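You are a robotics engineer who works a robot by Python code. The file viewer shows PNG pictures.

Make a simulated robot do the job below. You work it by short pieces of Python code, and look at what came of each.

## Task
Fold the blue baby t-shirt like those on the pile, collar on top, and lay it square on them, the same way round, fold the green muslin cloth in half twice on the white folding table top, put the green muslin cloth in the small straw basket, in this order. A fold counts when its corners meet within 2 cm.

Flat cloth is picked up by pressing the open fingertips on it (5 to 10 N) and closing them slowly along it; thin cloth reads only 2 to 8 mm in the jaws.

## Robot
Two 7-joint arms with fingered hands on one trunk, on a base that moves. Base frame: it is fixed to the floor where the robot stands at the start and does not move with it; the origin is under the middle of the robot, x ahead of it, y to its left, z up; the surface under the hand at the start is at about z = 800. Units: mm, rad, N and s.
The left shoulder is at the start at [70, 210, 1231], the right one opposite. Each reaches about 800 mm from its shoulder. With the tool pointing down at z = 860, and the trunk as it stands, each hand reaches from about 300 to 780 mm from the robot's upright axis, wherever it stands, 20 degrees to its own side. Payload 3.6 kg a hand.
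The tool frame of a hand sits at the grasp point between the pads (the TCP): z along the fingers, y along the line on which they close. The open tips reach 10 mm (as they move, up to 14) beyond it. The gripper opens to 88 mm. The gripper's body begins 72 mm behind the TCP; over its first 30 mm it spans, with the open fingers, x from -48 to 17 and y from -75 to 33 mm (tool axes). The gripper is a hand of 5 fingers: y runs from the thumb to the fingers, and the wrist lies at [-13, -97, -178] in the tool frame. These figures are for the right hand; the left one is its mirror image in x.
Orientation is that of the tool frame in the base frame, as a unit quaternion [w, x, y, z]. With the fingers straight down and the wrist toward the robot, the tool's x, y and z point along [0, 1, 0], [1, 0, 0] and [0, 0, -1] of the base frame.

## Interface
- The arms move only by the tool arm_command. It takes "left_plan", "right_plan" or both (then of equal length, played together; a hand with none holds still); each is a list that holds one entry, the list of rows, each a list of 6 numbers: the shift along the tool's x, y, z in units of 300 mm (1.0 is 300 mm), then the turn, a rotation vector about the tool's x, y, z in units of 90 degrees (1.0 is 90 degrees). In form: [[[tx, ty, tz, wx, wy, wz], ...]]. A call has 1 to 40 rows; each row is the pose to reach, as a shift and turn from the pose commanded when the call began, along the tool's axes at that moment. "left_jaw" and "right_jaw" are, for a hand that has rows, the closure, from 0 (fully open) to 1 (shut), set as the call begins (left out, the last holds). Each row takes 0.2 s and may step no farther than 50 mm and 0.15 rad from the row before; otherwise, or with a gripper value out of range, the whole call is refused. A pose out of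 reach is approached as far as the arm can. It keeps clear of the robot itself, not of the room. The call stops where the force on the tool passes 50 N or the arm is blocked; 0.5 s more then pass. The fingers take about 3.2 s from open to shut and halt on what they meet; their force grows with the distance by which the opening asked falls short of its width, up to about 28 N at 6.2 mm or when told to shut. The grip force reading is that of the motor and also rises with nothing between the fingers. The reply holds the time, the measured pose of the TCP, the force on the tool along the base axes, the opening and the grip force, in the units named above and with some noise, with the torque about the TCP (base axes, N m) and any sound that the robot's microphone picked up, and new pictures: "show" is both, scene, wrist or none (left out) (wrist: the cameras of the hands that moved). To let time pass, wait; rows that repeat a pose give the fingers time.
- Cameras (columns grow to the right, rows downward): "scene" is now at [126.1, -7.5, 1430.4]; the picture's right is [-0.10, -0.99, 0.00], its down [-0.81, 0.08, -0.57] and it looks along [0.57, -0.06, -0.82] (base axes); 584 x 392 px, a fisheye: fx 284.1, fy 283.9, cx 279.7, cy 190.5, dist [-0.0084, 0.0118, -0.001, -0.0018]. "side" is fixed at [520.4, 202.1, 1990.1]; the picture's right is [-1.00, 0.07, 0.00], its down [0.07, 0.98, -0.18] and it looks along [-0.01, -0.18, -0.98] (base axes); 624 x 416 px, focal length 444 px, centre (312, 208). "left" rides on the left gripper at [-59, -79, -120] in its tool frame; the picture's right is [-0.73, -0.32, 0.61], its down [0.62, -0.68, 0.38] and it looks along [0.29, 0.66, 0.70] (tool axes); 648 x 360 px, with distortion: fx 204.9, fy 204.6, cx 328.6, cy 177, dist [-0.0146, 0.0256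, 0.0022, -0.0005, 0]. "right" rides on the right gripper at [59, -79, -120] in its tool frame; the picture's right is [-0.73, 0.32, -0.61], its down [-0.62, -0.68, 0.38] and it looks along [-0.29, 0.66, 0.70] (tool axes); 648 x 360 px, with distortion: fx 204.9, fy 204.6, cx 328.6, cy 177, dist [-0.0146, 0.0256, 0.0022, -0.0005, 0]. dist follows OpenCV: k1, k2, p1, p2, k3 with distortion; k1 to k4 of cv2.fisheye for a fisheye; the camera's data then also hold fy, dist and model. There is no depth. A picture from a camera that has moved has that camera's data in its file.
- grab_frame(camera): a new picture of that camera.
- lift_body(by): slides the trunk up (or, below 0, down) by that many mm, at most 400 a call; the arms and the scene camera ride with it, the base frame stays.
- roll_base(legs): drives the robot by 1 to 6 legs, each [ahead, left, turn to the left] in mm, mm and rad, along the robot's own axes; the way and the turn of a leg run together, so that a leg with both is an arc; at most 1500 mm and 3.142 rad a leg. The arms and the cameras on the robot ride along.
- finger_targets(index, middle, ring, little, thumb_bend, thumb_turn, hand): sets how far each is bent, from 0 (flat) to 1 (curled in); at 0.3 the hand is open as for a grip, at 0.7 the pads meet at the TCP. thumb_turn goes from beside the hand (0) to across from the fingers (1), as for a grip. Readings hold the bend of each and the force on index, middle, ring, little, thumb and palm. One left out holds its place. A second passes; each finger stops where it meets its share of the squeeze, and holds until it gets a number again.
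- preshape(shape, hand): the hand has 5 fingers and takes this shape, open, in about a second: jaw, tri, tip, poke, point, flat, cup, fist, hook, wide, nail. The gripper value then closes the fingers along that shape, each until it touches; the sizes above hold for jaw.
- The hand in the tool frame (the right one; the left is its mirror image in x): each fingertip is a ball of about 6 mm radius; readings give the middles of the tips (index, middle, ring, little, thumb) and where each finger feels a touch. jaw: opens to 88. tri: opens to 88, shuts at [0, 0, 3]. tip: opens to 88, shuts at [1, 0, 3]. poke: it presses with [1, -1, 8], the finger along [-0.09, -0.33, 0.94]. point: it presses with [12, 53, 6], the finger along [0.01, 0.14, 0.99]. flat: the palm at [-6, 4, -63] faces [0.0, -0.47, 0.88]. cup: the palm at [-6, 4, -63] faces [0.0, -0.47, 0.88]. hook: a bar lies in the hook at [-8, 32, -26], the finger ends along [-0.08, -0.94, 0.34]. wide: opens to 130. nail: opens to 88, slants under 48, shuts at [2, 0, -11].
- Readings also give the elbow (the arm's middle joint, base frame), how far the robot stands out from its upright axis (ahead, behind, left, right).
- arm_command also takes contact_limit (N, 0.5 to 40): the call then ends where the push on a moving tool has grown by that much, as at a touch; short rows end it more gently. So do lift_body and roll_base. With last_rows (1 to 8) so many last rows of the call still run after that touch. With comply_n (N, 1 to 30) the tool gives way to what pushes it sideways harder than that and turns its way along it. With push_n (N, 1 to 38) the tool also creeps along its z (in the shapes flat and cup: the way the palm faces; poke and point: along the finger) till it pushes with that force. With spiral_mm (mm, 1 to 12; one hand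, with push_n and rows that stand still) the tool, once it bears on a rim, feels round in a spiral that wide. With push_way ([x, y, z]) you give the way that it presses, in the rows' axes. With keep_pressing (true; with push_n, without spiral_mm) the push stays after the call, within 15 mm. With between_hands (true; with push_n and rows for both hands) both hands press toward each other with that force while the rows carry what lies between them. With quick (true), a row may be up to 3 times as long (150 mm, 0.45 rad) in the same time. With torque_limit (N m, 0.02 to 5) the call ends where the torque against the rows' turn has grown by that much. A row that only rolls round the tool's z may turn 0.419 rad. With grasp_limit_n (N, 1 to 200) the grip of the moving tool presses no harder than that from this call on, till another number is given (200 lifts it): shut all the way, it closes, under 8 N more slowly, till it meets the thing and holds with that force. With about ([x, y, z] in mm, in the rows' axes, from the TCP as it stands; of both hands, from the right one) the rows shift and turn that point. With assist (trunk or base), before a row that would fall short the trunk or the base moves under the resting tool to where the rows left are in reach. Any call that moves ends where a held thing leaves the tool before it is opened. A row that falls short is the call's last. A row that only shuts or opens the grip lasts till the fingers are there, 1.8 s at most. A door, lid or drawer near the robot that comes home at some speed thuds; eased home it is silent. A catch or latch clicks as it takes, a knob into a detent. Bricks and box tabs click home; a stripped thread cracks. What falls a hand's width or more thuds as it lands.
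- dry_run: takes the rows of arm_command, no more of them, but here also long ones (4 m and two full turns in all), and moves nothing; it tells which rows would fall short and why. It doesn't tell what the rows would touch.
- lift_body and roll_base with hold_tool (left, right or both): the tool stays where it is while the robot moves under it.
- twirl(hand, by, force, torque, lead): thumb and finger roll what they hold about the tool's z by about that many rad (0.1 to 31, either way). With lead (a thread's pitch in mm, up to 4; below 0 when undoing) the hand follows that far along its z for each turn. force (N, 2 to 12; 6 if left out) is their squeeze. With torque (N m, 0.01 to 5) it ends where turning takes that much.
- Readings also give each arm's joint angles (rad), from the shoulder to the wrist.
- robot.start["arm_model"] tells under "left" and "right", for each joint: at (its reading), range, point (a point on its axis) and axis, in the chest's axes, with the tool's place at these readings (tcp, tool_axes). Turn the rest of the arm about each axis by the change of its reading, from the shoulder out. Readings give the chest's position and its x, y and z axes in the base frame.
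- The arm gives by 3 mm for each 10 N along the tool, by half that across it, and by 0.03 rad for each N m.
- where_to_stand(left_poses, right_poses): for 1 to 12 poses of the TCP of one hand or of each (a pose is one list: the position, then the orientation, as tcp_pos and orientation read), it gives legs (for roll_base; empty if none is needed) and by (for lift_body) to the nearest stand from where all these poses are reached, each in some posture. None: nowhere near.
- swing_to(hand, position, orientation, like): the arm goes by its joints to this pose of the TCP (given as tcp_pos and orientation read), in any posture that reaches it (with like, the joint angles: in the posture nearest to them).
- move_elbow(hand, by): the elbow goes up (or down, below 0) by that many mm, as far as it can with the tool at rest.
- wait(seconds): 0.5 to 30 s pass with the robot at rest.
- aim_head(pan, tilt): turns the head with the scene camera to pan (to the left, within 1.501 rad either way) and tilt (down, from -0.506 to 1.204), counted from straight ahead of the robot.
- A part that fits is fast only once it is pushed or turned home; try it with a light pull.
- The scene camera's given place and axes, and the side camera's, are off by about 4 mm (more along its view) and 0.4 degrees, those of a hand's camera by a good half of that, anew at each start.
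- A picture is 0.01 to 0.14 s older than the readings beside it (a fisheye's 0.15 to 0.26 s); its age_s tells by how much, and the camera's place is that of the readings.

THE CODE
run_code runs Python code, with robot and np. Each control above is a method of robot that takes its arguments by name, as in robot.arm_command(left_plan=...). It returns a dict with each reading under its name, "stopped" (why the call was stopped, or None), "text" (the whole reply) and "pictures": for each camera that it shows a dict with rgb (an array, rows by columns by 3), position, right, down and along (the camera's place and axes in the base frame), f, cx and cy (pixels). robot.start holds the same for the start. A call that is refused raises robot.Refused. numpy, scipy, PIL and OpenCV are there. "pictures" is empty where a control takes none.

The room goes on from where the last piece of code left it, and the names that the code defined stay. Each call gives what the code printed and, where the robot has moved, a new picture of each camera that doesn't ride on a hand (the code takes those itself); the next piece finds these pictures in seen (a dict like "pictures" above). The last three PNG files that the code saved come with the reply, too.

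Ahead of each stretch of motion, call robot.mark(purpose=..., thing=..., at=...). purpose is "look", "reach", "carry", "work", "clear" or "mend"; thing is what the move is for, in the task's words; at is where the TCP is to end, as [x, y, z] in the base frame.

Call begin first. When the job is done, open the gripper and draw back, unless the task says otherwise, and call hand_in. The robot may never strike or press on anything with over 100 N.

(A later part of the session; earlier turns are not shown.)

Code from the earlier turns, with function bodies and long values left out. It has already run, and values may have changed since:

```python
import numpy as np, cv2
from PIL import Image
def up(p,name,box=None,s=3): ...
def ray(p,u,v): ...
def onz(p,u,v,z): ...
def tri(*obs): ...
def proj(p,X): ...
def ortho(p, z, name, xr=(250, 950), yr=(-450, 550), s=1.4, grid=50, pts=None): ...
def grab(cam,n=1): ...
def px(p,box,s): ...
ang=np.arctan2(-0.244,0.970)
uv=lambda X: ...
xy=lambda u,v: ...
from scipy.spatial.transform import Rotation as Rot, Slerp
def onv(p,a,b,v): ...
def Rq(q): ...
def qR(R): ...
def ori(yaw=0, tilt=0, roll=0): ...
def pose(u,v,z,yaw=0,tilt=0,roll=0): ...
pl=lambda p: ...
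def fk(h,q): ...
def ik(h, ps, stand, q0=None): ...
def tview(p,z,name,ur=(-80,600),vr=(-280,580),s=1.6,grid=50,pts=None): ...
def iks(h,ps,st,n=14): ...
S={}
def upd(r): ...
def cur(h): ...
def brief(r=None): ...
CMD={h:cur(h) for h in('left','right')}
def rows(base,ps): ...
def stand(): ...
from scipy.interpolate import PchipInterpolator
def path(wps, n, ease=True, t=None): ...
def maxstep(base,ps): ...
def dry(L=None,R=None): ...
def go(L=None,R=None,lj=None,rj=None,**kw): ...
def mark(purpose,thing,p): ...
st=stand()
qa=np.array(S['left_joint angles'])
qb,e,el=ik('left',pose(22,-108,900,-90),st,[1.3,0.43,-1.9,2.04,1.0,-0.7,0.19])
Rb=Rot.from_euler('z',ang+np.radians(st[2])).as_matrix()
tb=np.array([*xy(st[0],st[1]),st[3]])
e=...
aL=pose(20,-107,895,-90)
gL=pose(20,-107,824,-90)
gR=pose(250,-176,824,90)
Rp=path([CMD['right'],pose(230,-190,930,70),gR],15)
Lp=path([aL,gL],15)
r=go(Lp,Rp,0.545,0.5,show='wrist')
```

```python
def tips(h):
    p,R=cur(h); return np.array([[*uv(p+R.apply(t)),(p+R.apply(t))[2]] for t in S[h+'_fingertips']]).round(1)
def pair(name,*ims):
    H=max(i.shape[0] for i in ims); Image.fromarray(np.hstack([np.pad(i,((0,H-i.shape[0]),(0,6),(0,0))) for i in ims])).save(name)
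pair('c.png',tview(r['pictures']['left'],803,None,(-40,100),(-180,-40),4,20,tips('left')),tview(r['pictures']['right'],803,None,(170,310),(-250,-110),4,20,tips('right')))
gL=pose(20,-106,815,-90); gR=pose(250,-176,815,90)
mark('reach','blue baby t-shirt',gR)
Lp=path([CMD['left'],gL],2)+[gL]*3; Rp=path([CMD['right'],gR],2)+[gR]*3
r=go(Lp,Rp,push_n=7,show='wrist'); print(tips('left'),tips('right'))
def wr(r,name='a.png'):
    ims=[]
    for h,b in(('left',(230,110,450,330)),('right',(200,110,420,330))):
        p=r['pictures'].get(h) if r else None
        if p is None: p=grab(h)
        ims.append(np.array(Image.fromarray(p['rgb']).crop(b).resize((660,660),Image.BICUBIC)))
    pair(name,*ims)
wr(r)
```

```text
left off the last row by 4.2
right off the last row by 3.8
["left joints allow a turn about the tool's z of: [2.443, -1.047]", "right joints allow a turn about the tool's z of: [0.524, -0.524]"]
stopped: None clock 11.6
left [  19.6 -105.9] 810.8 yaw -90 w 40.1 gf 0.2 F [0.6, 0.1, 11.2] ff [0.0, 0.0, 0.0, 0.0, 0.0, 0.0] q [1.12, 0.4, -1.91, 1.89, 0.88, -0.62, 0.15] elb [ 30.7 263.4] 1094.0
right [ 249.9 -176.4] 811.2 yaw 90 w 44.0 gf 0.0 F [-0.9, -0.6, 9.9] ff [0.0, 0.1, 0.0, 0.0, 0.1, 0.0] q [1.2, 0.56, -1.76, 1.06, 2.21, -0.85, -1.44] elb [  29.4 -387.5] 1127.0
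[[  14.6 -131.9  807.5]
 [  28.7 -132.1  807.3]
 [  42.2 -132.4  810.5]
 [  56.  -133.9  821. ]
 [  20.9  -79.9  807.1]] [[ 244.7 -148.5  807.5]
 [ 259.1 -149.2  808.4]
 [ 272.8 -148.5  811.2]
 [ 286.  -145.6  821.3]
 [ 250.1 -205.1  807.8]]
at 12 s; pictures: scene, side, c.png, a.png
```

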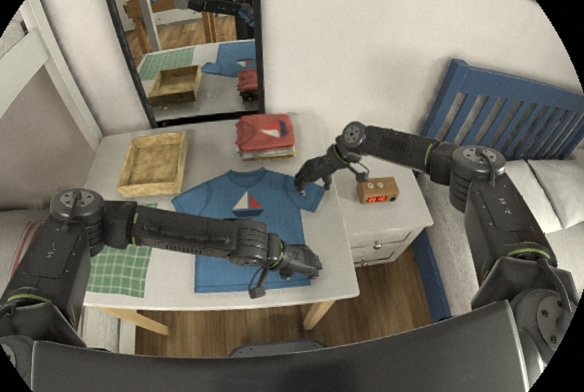

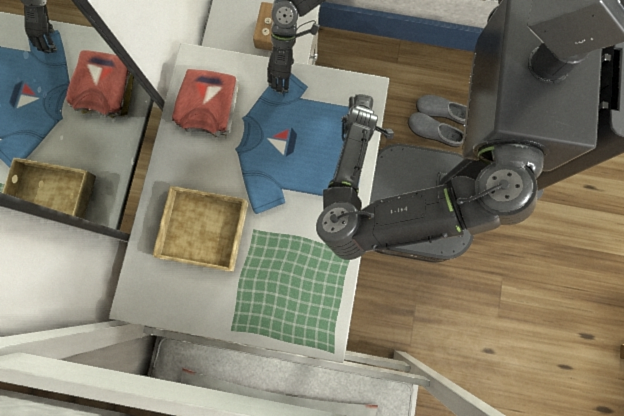

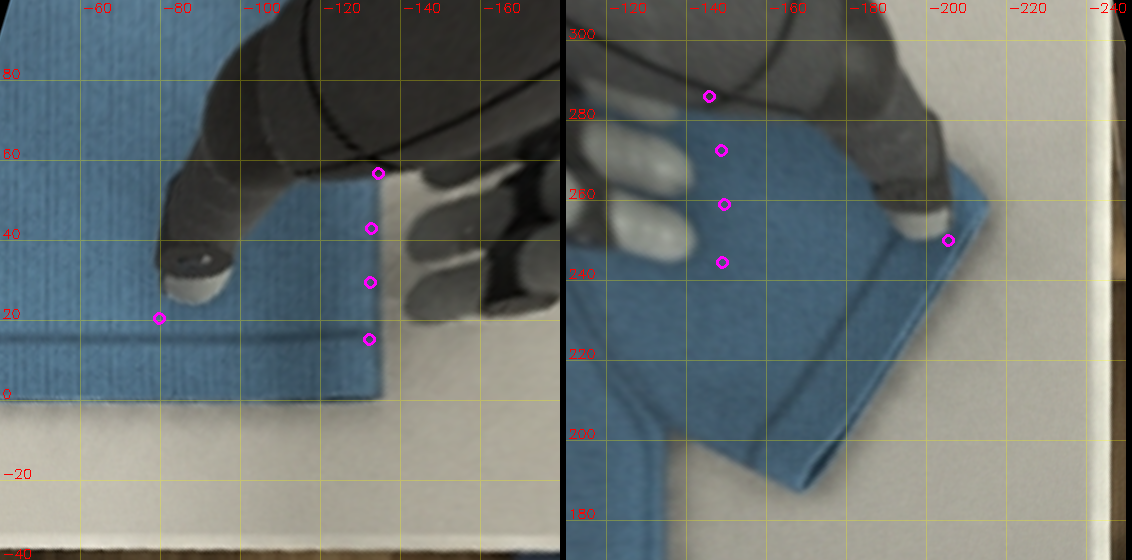

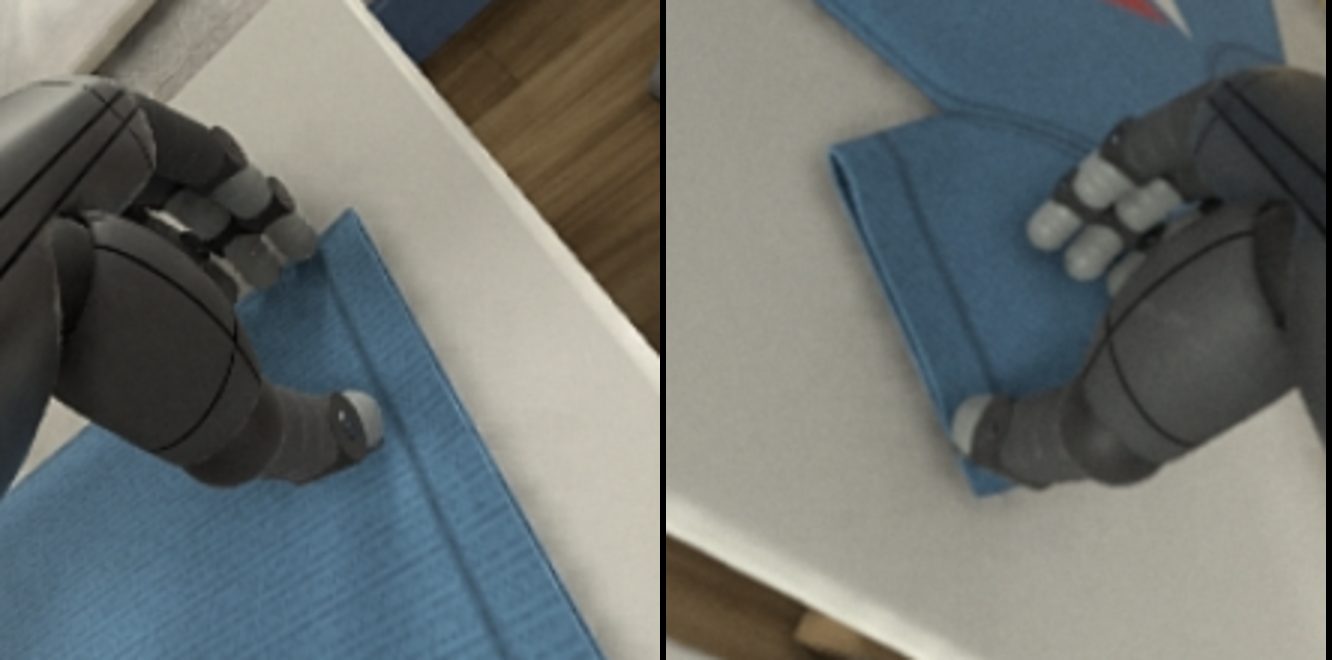

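```python
mark('reach','blue baby t-shirt',CMD['right'])
r=go([CMD['left']]*9,[CMD['right']]*9,1,1,push_n=7,show='wrist'); print(tips('left'),tips('right')); wr(r)
```

```text
["left joints allow a turn about the tool's z of: [2.443, -1.047]", "right joints allow a turn about the tool's z of: [0.524, -0.524]"]
stopped: None clock 15.5
left [  19.5 -105.9] 811.3 yaw -90 w 0.0 gf 27.9 F [0.1, 0.0, 6.3] ff [0.0, 0.0, 0.0, 0.0, 0.0, 0.1] q [1.11, 0.4, -1.91, 1.9, 0.88, -0.62, 0.15] elb [ 29.2 265.1] 1094.0
right [ 249.9 -177. ] 811.6 yaw 90 w 0.0 gf 28.5 F [0.8, -0.5, 7.4] ff [0.1, 0.1, 0.0, 0.1, 0.0, 0.0] q [1.2, 0.56, -1.75, 1.07, 2.2, -0.85, -1.43] elb [  28.7 -388.7] 1128.0
[[  14.4 -107.5  807.9]
 [  28.2 -108.4  807.2]
 [  42.  -105.4  811.5]
 [  55.7 -106.2  821.2]
 [  20.9  -96.8  808.2]] [[ 242.9 -175.3  808.4]
 [ 259.9 -176.1  808.2]
 [ 273.6 -179.3  812.1]
 [ 285.8 -176.8  821. ]
 [ 250.1 -183.   808.5]]
at 16 s; pictures: scene, side, a.png
```

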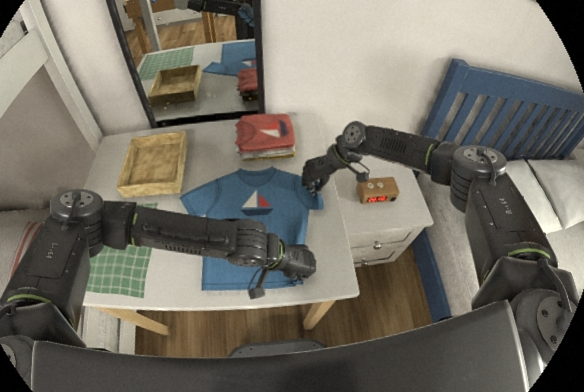

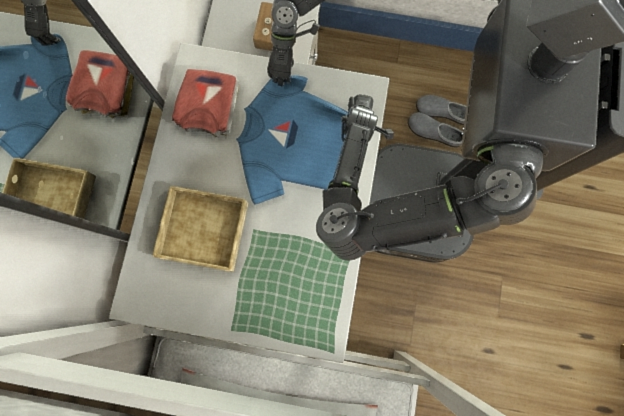

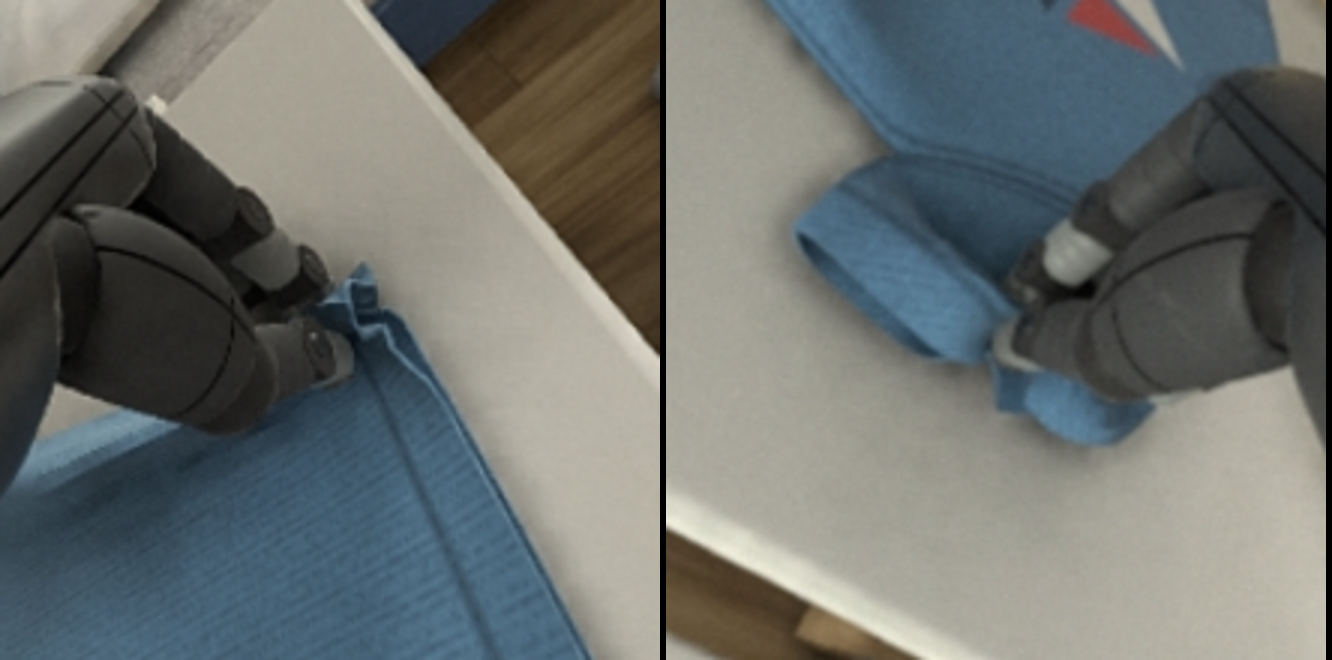

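```python
Rw=[CMD['right'],pose(249,-176,880,90),pose(246,-185,1000,90),pose(240,-195,1185,90)]
Lw=[CMD['left'],pose(19,-120,840,-90),pose(16,-165,935,-90),pose(10,-195,1116,-90)]
tt=[0,70,190,375]
Rp=path(Rw,20,t=tt); Lp=path(Lw,20,t=tt); dry(Lp,Rp)
mark('work','blue baby t-shirt',Rp[-1])
r=go(Lp[:8],Rp[:8],show='wrist'); wr(r)
```

```text
every row is in reach
left off the last row by 3.4
["left joints allow a turn about the tool's z of: [2.094, -0.873]", "right joints allow a turn about the tool's z of: [0.524, -0.698]"]
stopped: None clock 18.5
left [  18.5 -147.1] 887.4 yaw -90 w 0.0 gf 28.7 F [0.4, 0.7, -0.4] ff [0.0, 0.0, 0.0, 0.0, 0.1, 0.0] q [1.23, 0.31, -1.8, 1.98, 0.99, -0.78, 0.24] elb [ 51.8 236.8] 1124.0
right [ 246.2 -180. ] 947.5 yaw 90 w 0.0 gf 28.0 F [-0.1, -0.3, 0.0] ff [0.0, 0.0, 0.1, 0.0, 0.1, 0.0] q [1.48, 0.73, -1.76, 1.41, 2.15, -0.96, -1.15] elb [  20.3 -433.1] 1203.0
at 19 s; pictures: scene, side, a.png
```

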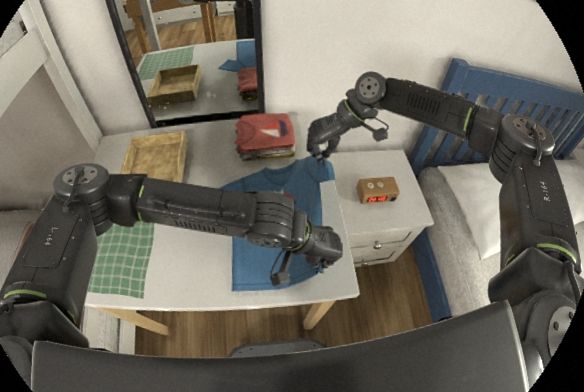

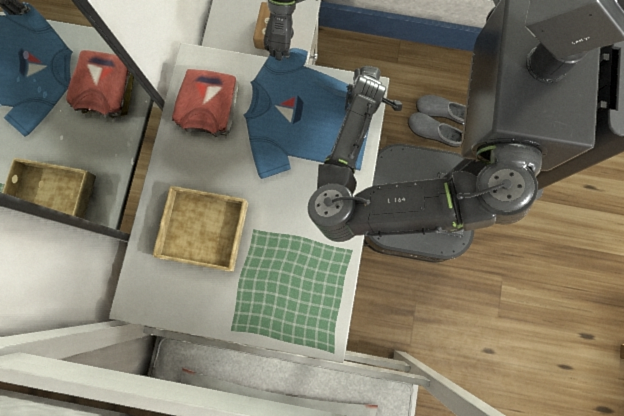

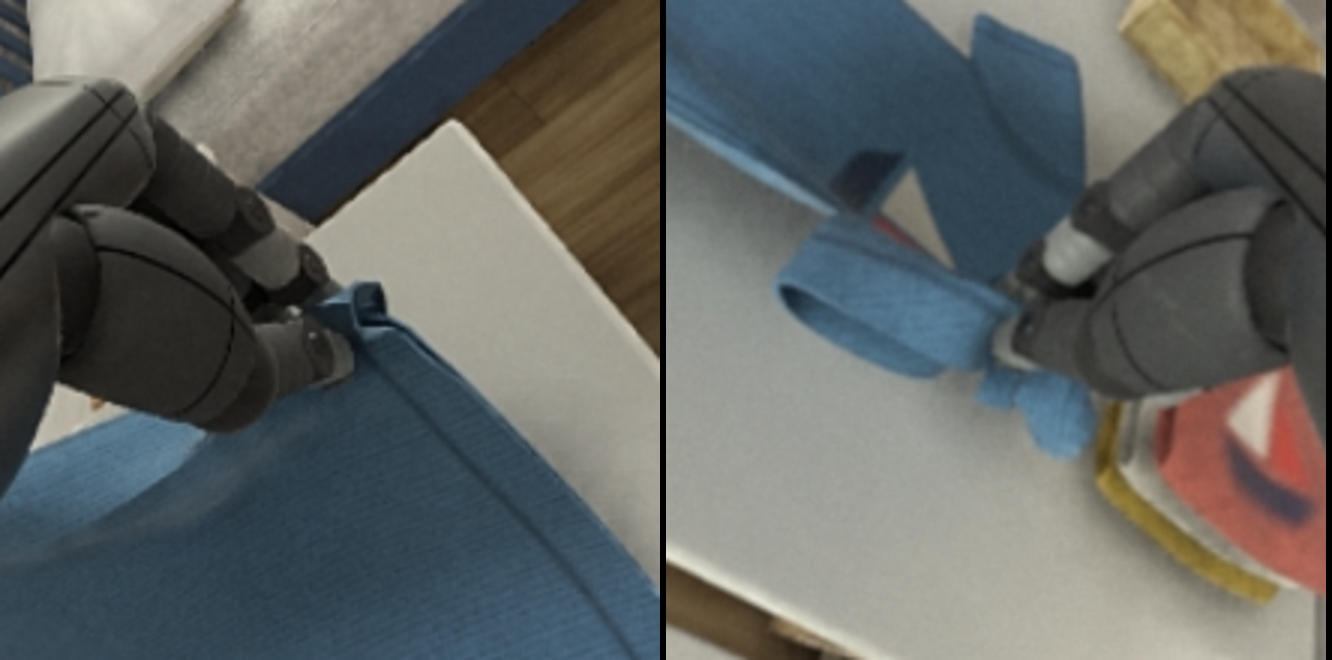

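```python
def go(L=None,R=None,lj=None,rj=None,**kw):
    for h,ps,j in(('left',L,lj),('right',R,rj)):
        if ps:
            kw[h+'_plan']=[rows(CMD[h],ps)]
            if j is not None: kw[h+'_jaw']=float(j)
    r=robot.arm_command(**kw); upd(r)
    for h,ps in(('left',L),('right',R)):
        if ps:
            c=cur(h); err=np.linalg.norm(c[0]-ps[-1][0])
            CMD[h]=ps[-1] if (r['stopped'] is None and 'push_n' not in kw and err<6) else c
            if err>=3: print(h,'off the last row by',round(err,1))
    extra=[l for l in r['text'].split('\n') if not l.startswith(('left_','right_','clock','trunk','robot x','stands','chest','head')) and 'joints allow' not in l]
    if extra: print(extra)
    brief(r); return r
CMD['left']=Lp[7]
r=go(Lp[8:],Rp[8:],show='wrist')
up(r['pictures']['left'],'a.png',None,2); up(r['pictures']['right'],'b.png',None,2)
```

```text
left off the last row by 3.8
stopped: None clock 21.7
left [  12.4 -195.6] 1113.1 yaw -90 w 0.0 gf 27.8 F [0.5, 0.5, -0.5] ff [0.1, 0.0, 0.0, 0.0, 0.1, 0.1] q [1.63, 0.14, -1.42, 2.0, 1.49, -1.08, 0.33] elb [ 77.8 186.6] 1253.0
right [ 238.5 -194.1] 1183.1 yaw 90 w 0.0 gf 28.0 F [0.4, -0.1, -0.2] ff [0.0, 0.1, 0.0, 0.0, 0.1, 0.0] q [1.9, 0.77, -1.66, 1.41, 2.29, -1.34, -0.93] elb [   3.8 -441.4] 1306.0
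at 22 s; pictures: scene, side, a.png, b.png
```

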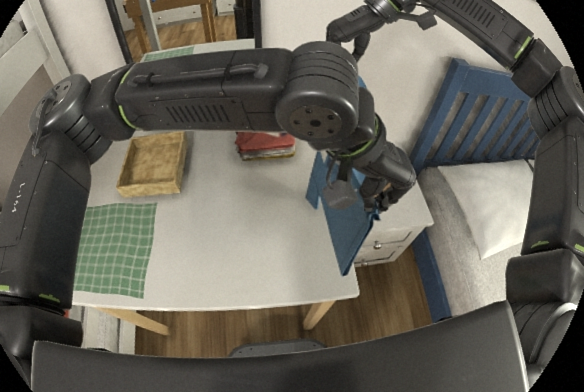

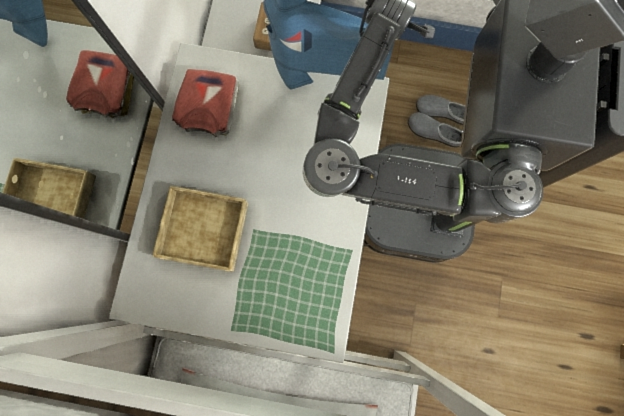

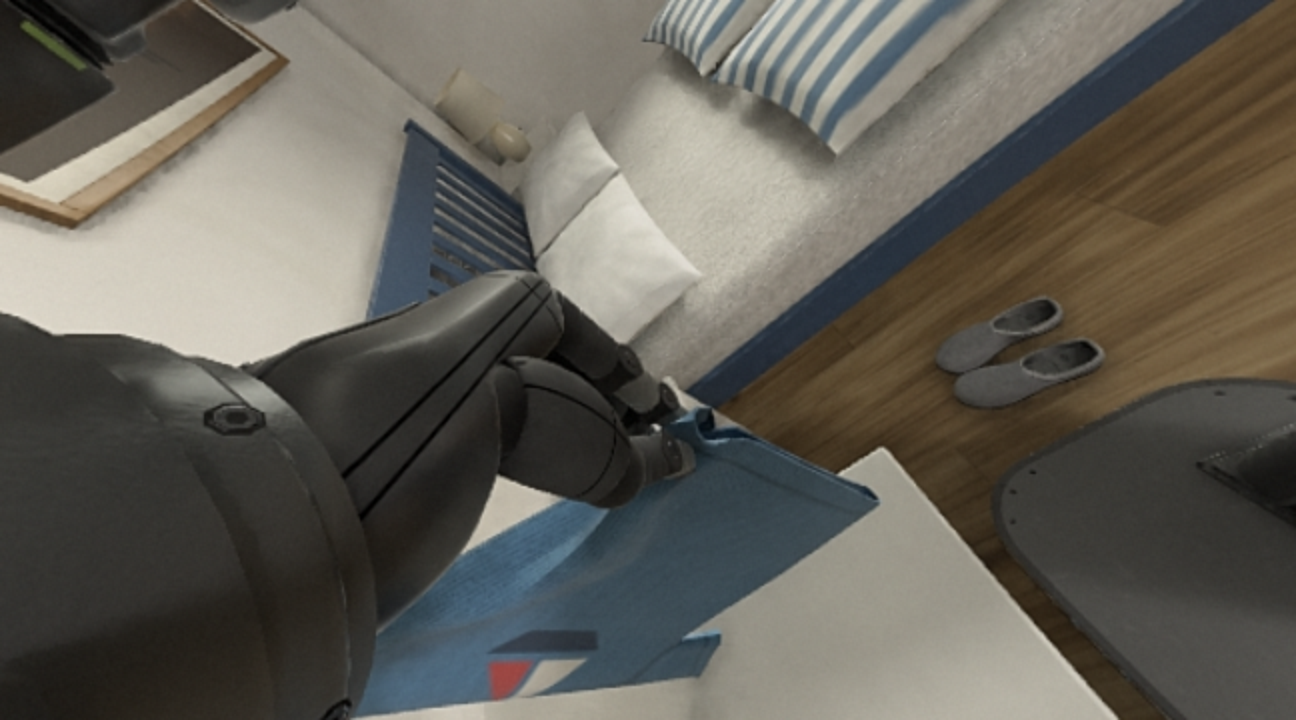

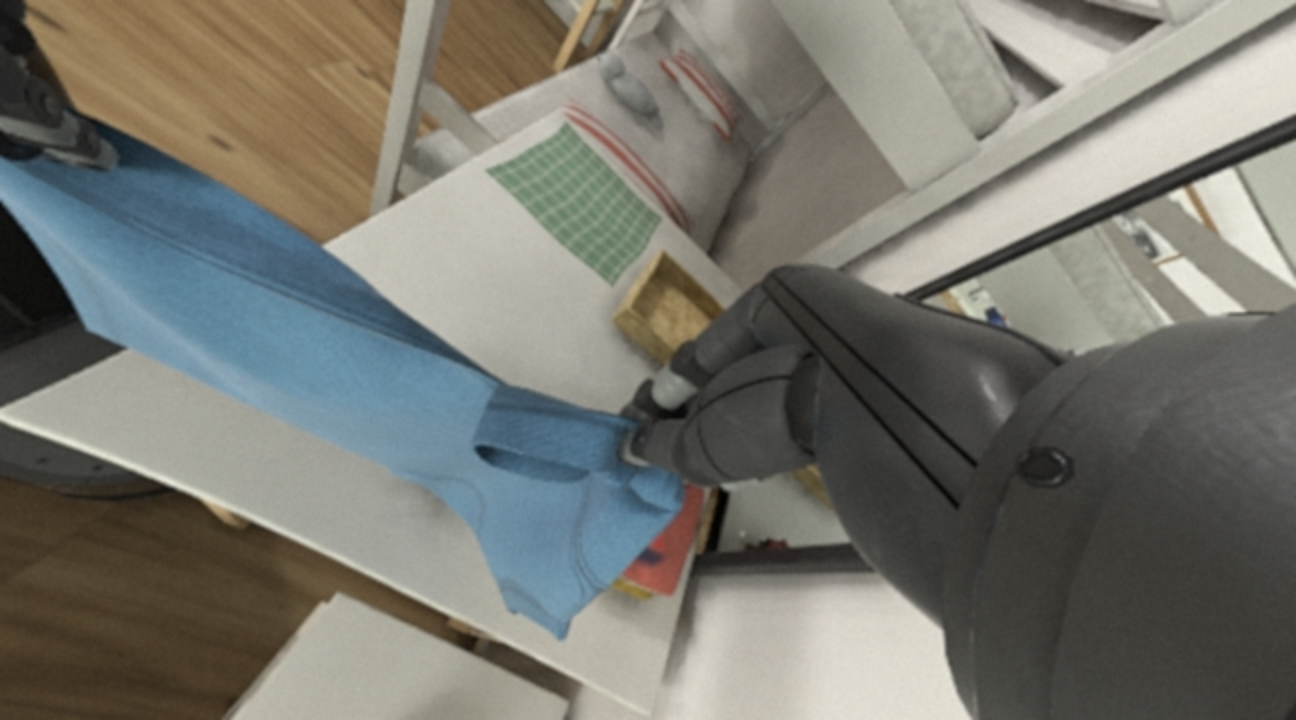

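```python
A={c:grab(c,3) for c in ['side','scene','right','left']}
up(A['side'],'a.png',(240,0,400,110),7); up(A['scene'],'b.png',(280,130,420,290),6); up(A['left'],'c.png',(200,190,460,360),5)
```

```text
at 22 s; pictures: a.png, b.png, c.png
```

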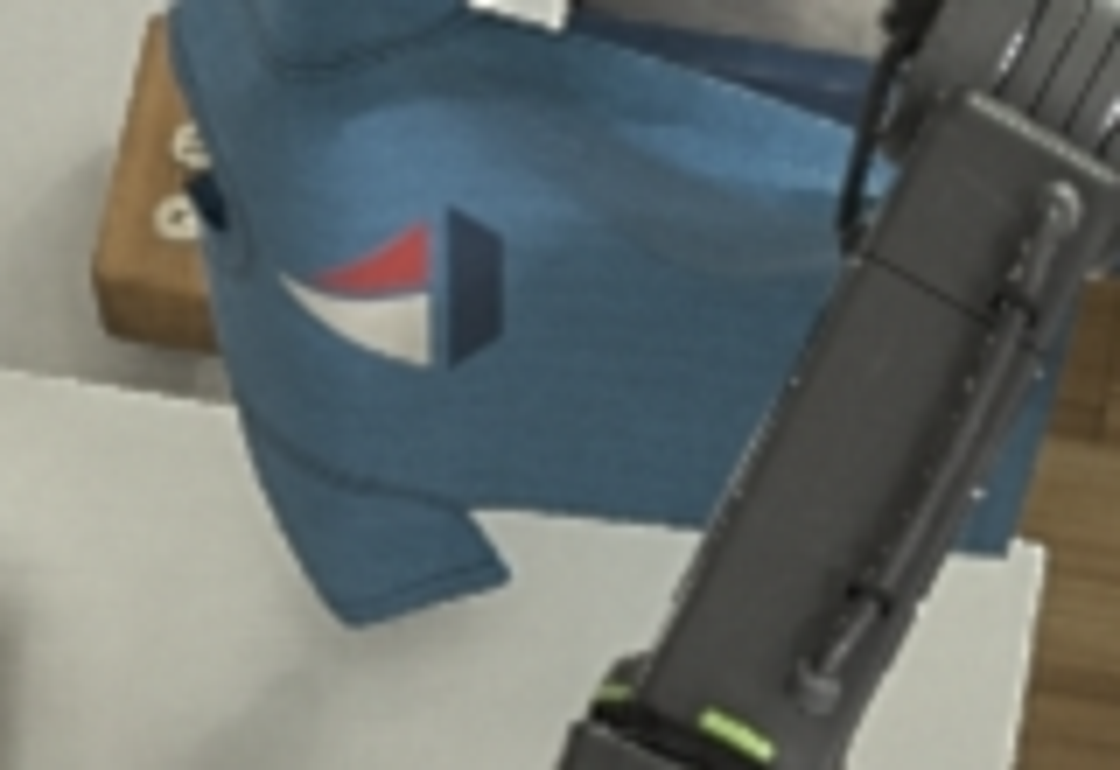

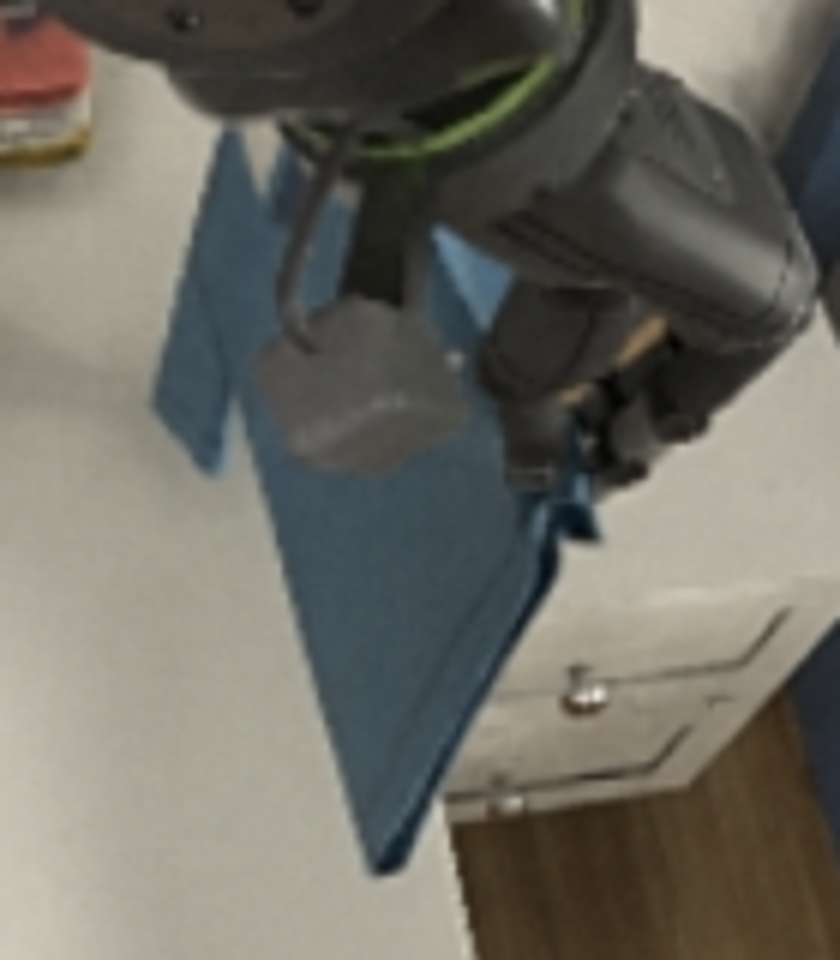

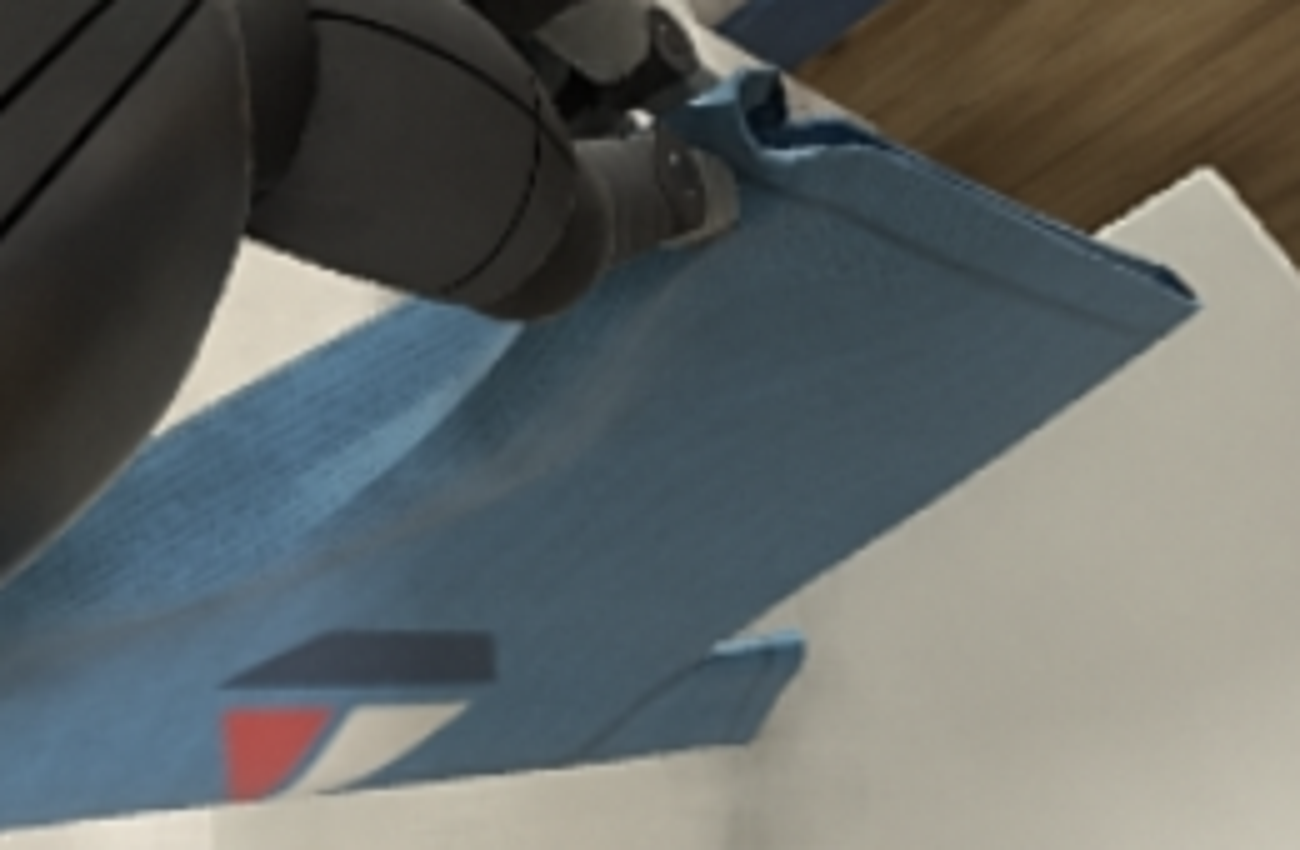

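```python
sd=px(A['side'],(240,0),7); sc=px(A['scene'],(280,130),6); lf=px(A['left'],(200,190),5)
def T(n,*o):
    X,e=tri(*o); print(n,uv(X),X[2],e); return X
T('tip',sd(348,629),sc(150,405),lf(748,743))
T('cuff',sd(511,577),sc(212,477),lf(806,645))
T('hem',sd(1007,554),sc(372,877),lf(1200,305))
T('armpit',sd(470,510),sc(232,397),lf(712,652))
```

```text
tip [ 239.2 -154.8] 802.0 [0.8, 1.2, 0.8]
cuff [ 173.7 -167.5] 845.9 [0.8, 1.1, 0.9]
hem [ -13.7 -186.9] 892.3 [1.2, 1.3, 1.5]
armpit [ 190.8 -175.1] 878.6 [0.2, 1.3, 1.2]
at 22 s; pictures: none, as the robot has not moved
```

```python
W=[(-232,1198),(-188,1188),(-138,1160),(-58,1085),(25,998)]
Rw=[CMD['right']]+[pose(241,v,z,90) for v,z in W]; Lw=[CMD['left']]+[pose(12,v,z-83,-90) for v,z in W]
tt=[0,70,130,190,300,420]
Rp=path(Rw,20,t=tt); Lp=path(Lw,20,t=tt); dry(Lp,Rp); print(maxstep(CMD['right'],Rp))
mark('work','blue baby t-shirt',Rp[-1])
r=go(Lp,Rp,show='wrist')
up(r['pictures']['left'],'a.png',None,2); up(r['pictures']['right'],'b.png',None,2)
```

```text
every row is in reach
(np.float64(26.8), 0.0)
left off the last row by 3.2
right off the last row by 3.7
stopped: None clock 27.2
left [12.6 25.5] 911.9 yaw -90 w 0.0 gf 27.7 F [0.2, -0.4, 0.3] ff [0.1, 0.0, 0.0, 0.1, 0.0, 0.0] q [1.22, 0.93, -1.75, 2.32, 1.21, -0.75, -0.18] elb [-38.7 399.6] 1157.0
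right [238.8  26.4] 995.5 yaw 90 w 0.0 gf 27.5 F [0.1, 0.4, 0.2] ff [0.1, 0.0, 0.1, 0.0, 0.1, 0.0] q [1.63, 0.26, -1.85, 1.31, 2.14, -0.8, -0.76] elb [  77.6 -300.1] 1241.0
at 27 s; pictures: scene, side, a.png, b.png
```

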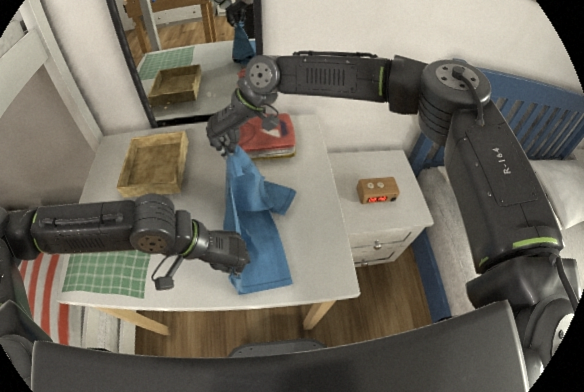

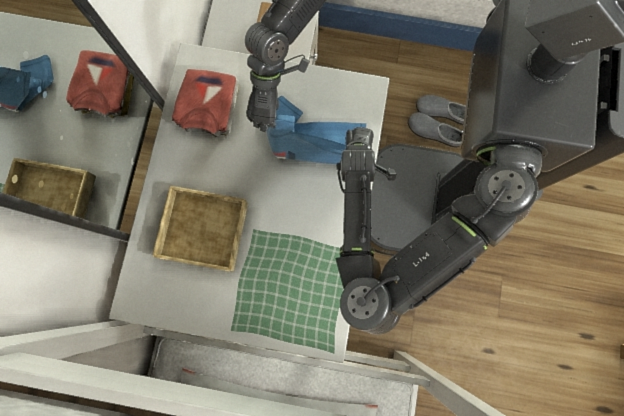

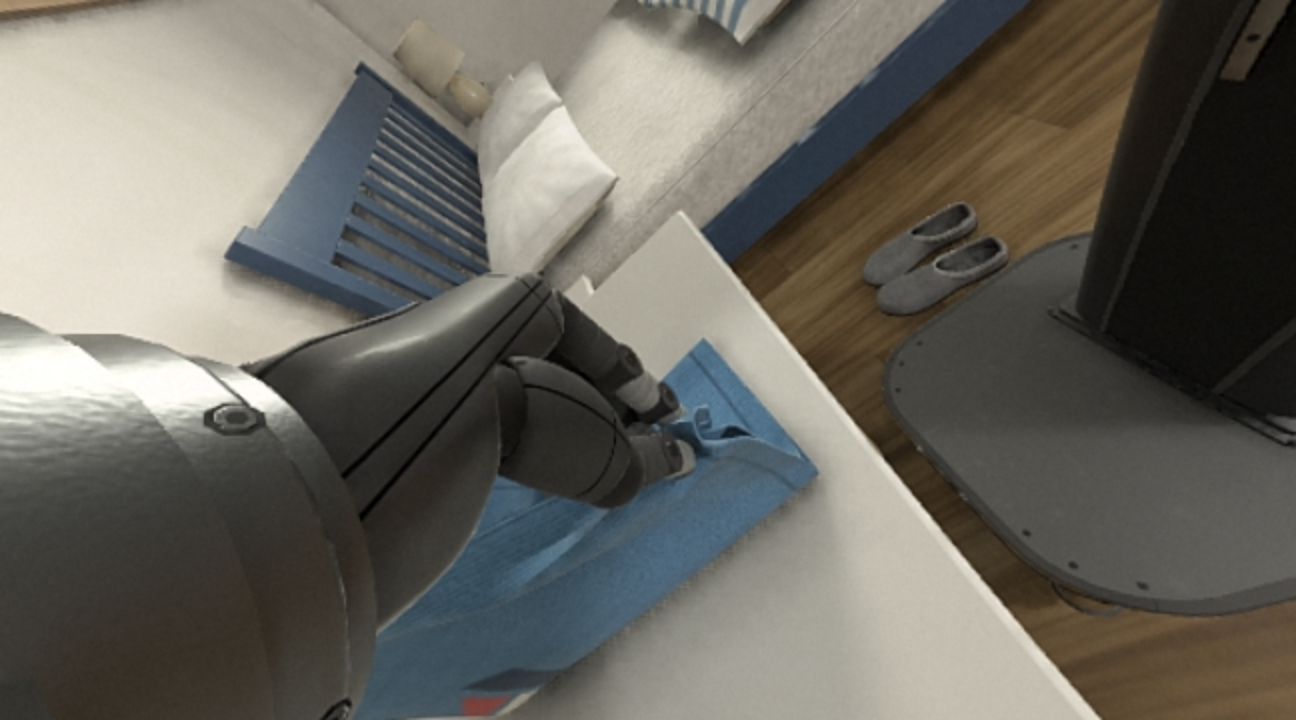

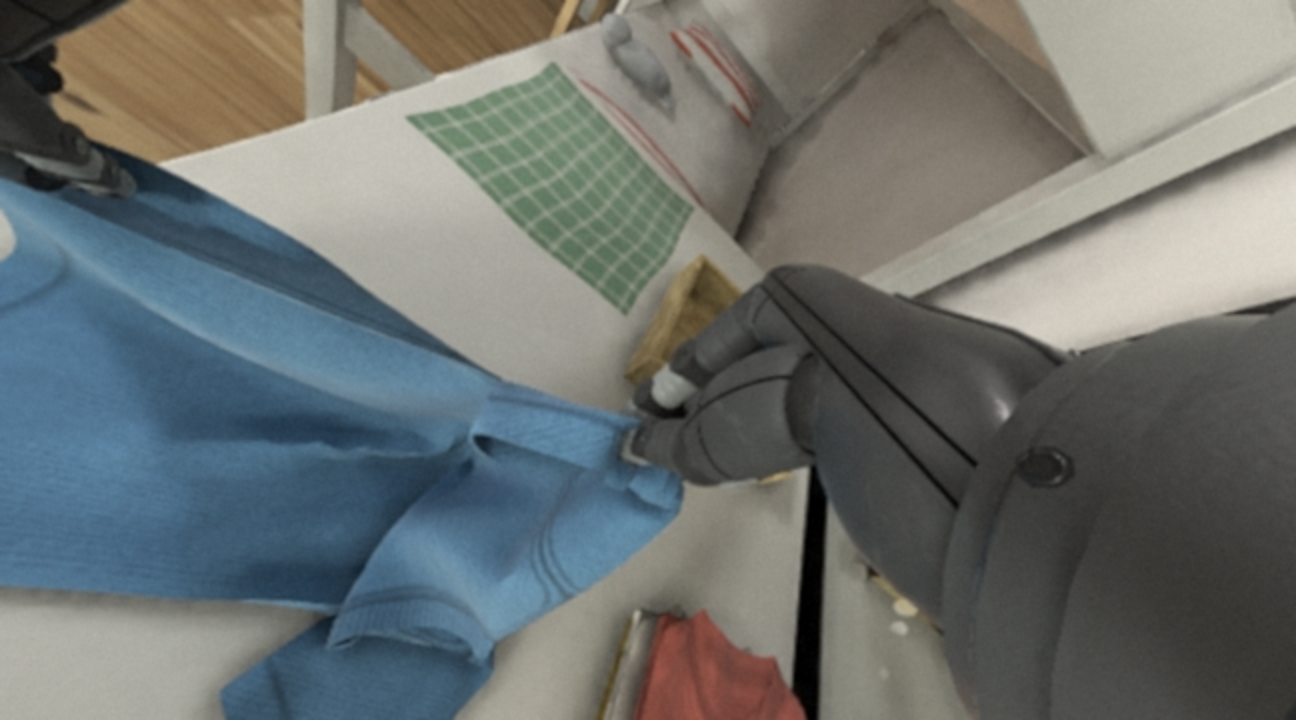

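```python
def gall(n=3): return {c:grab(c,n) for c in ['side','scene','right','left']}
A=gall()
up(A['side'],'a.png',(240,70,400,190),7); up(A['scene'],'b.png',(190,120,330,310),6)
tview(A['scene'],803,'c.png',(-60,420),(-280,280),2.2)
```

```text
at 27 s; pictures: a.png, b.png, c.png
```

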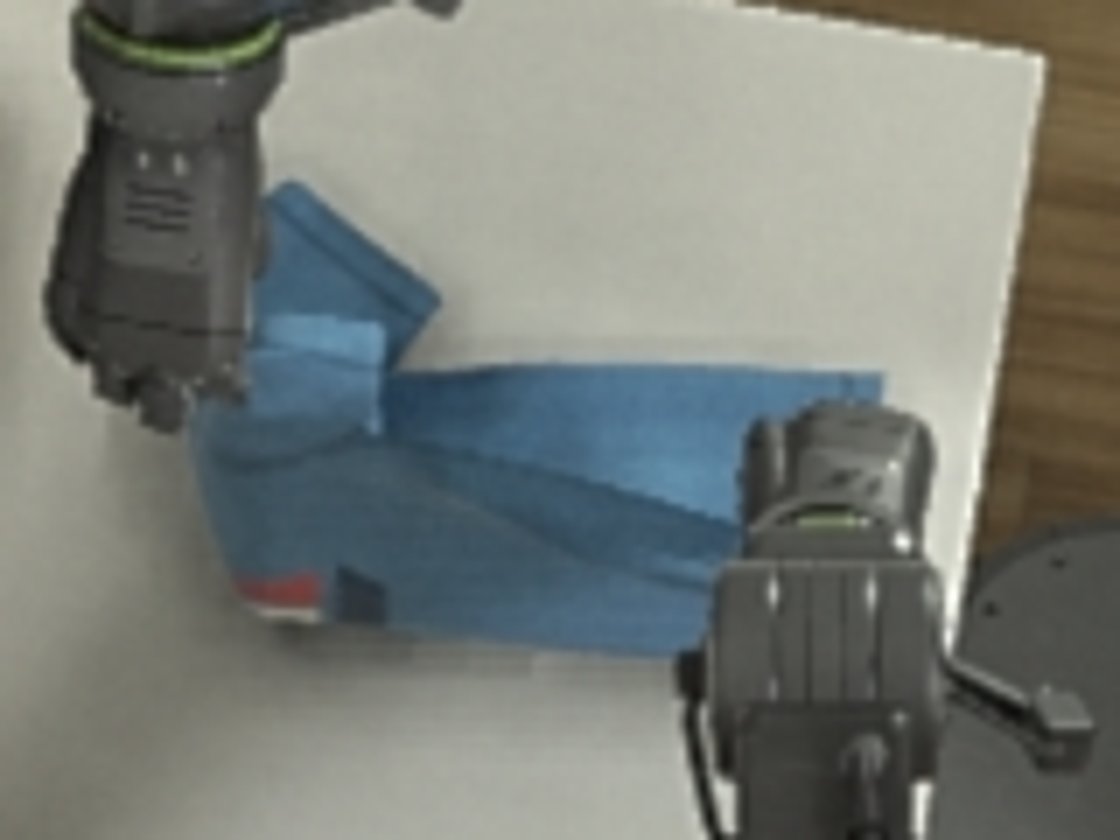

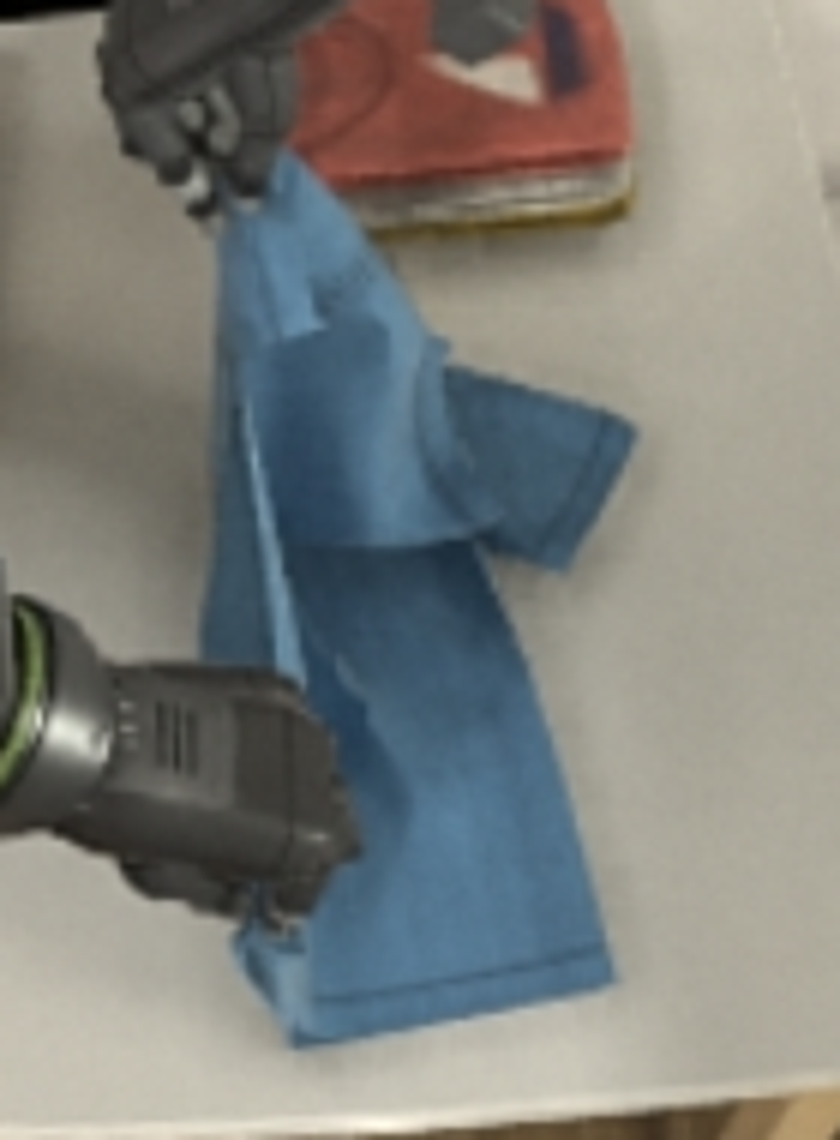

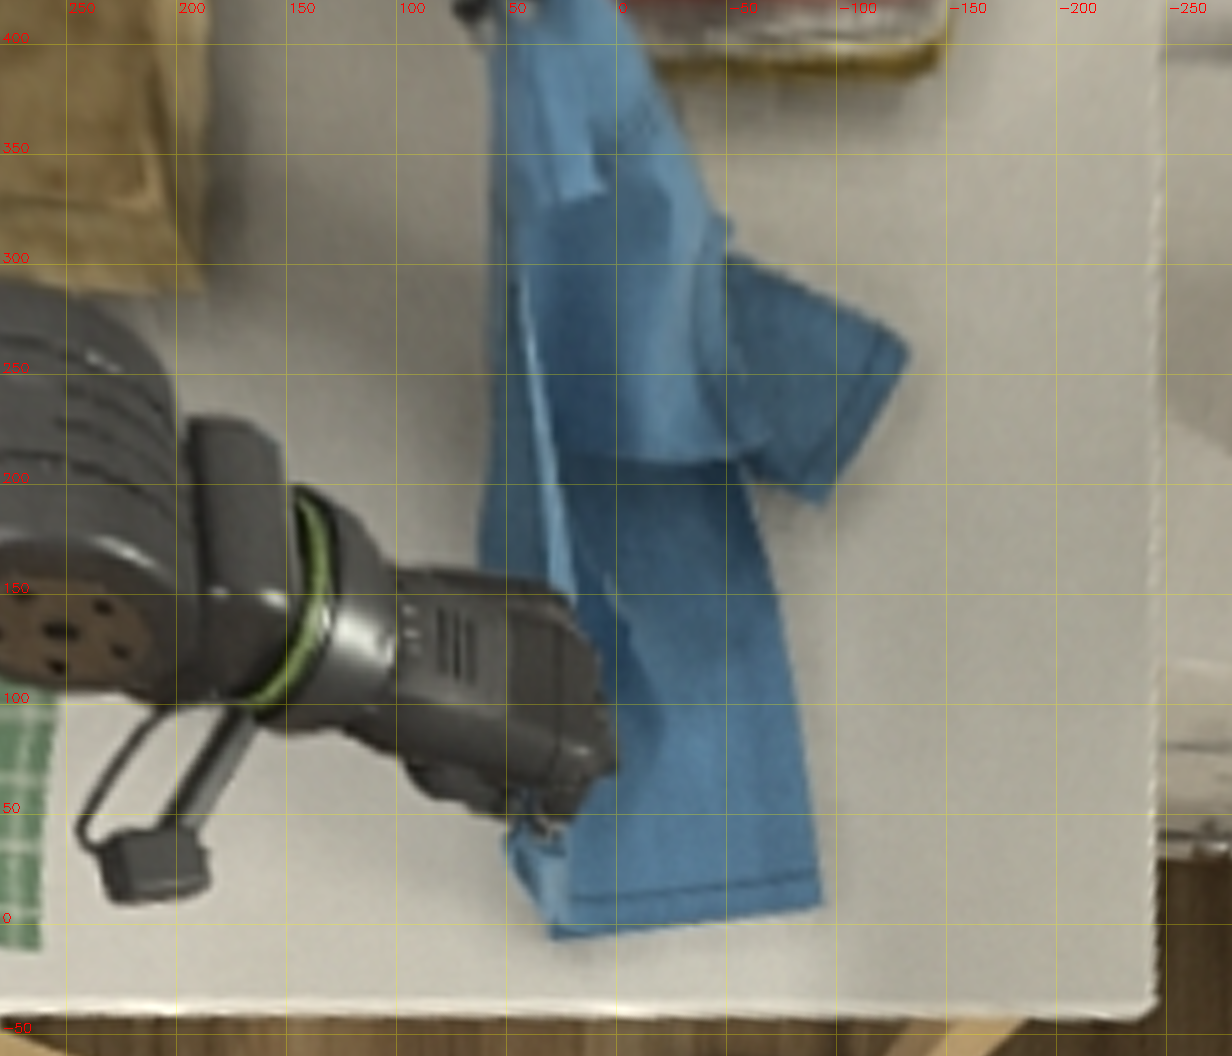

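```python
up(A['right'],'a.png',(90,170,370,360),5)
sc=px(A['scene'],(190,120),6); rt=px(A['right'],(0,0),2)
T('neck1',sc(500,528),rt(330,648)); T('neck2',sc(447,345),rt(490,660)); T('cuff',sc(570,572),rt(220,690))
```

```text
neck1 [214.1 -68.1] 804.2 [0.2, 0.2]
neck2 [276.9 -49.7] 854.7 [1.8, 1.8]
cuff [187.3 -93. ] 807.3 [2.4, 2.4]
at 27 s; pictures: a.png
```

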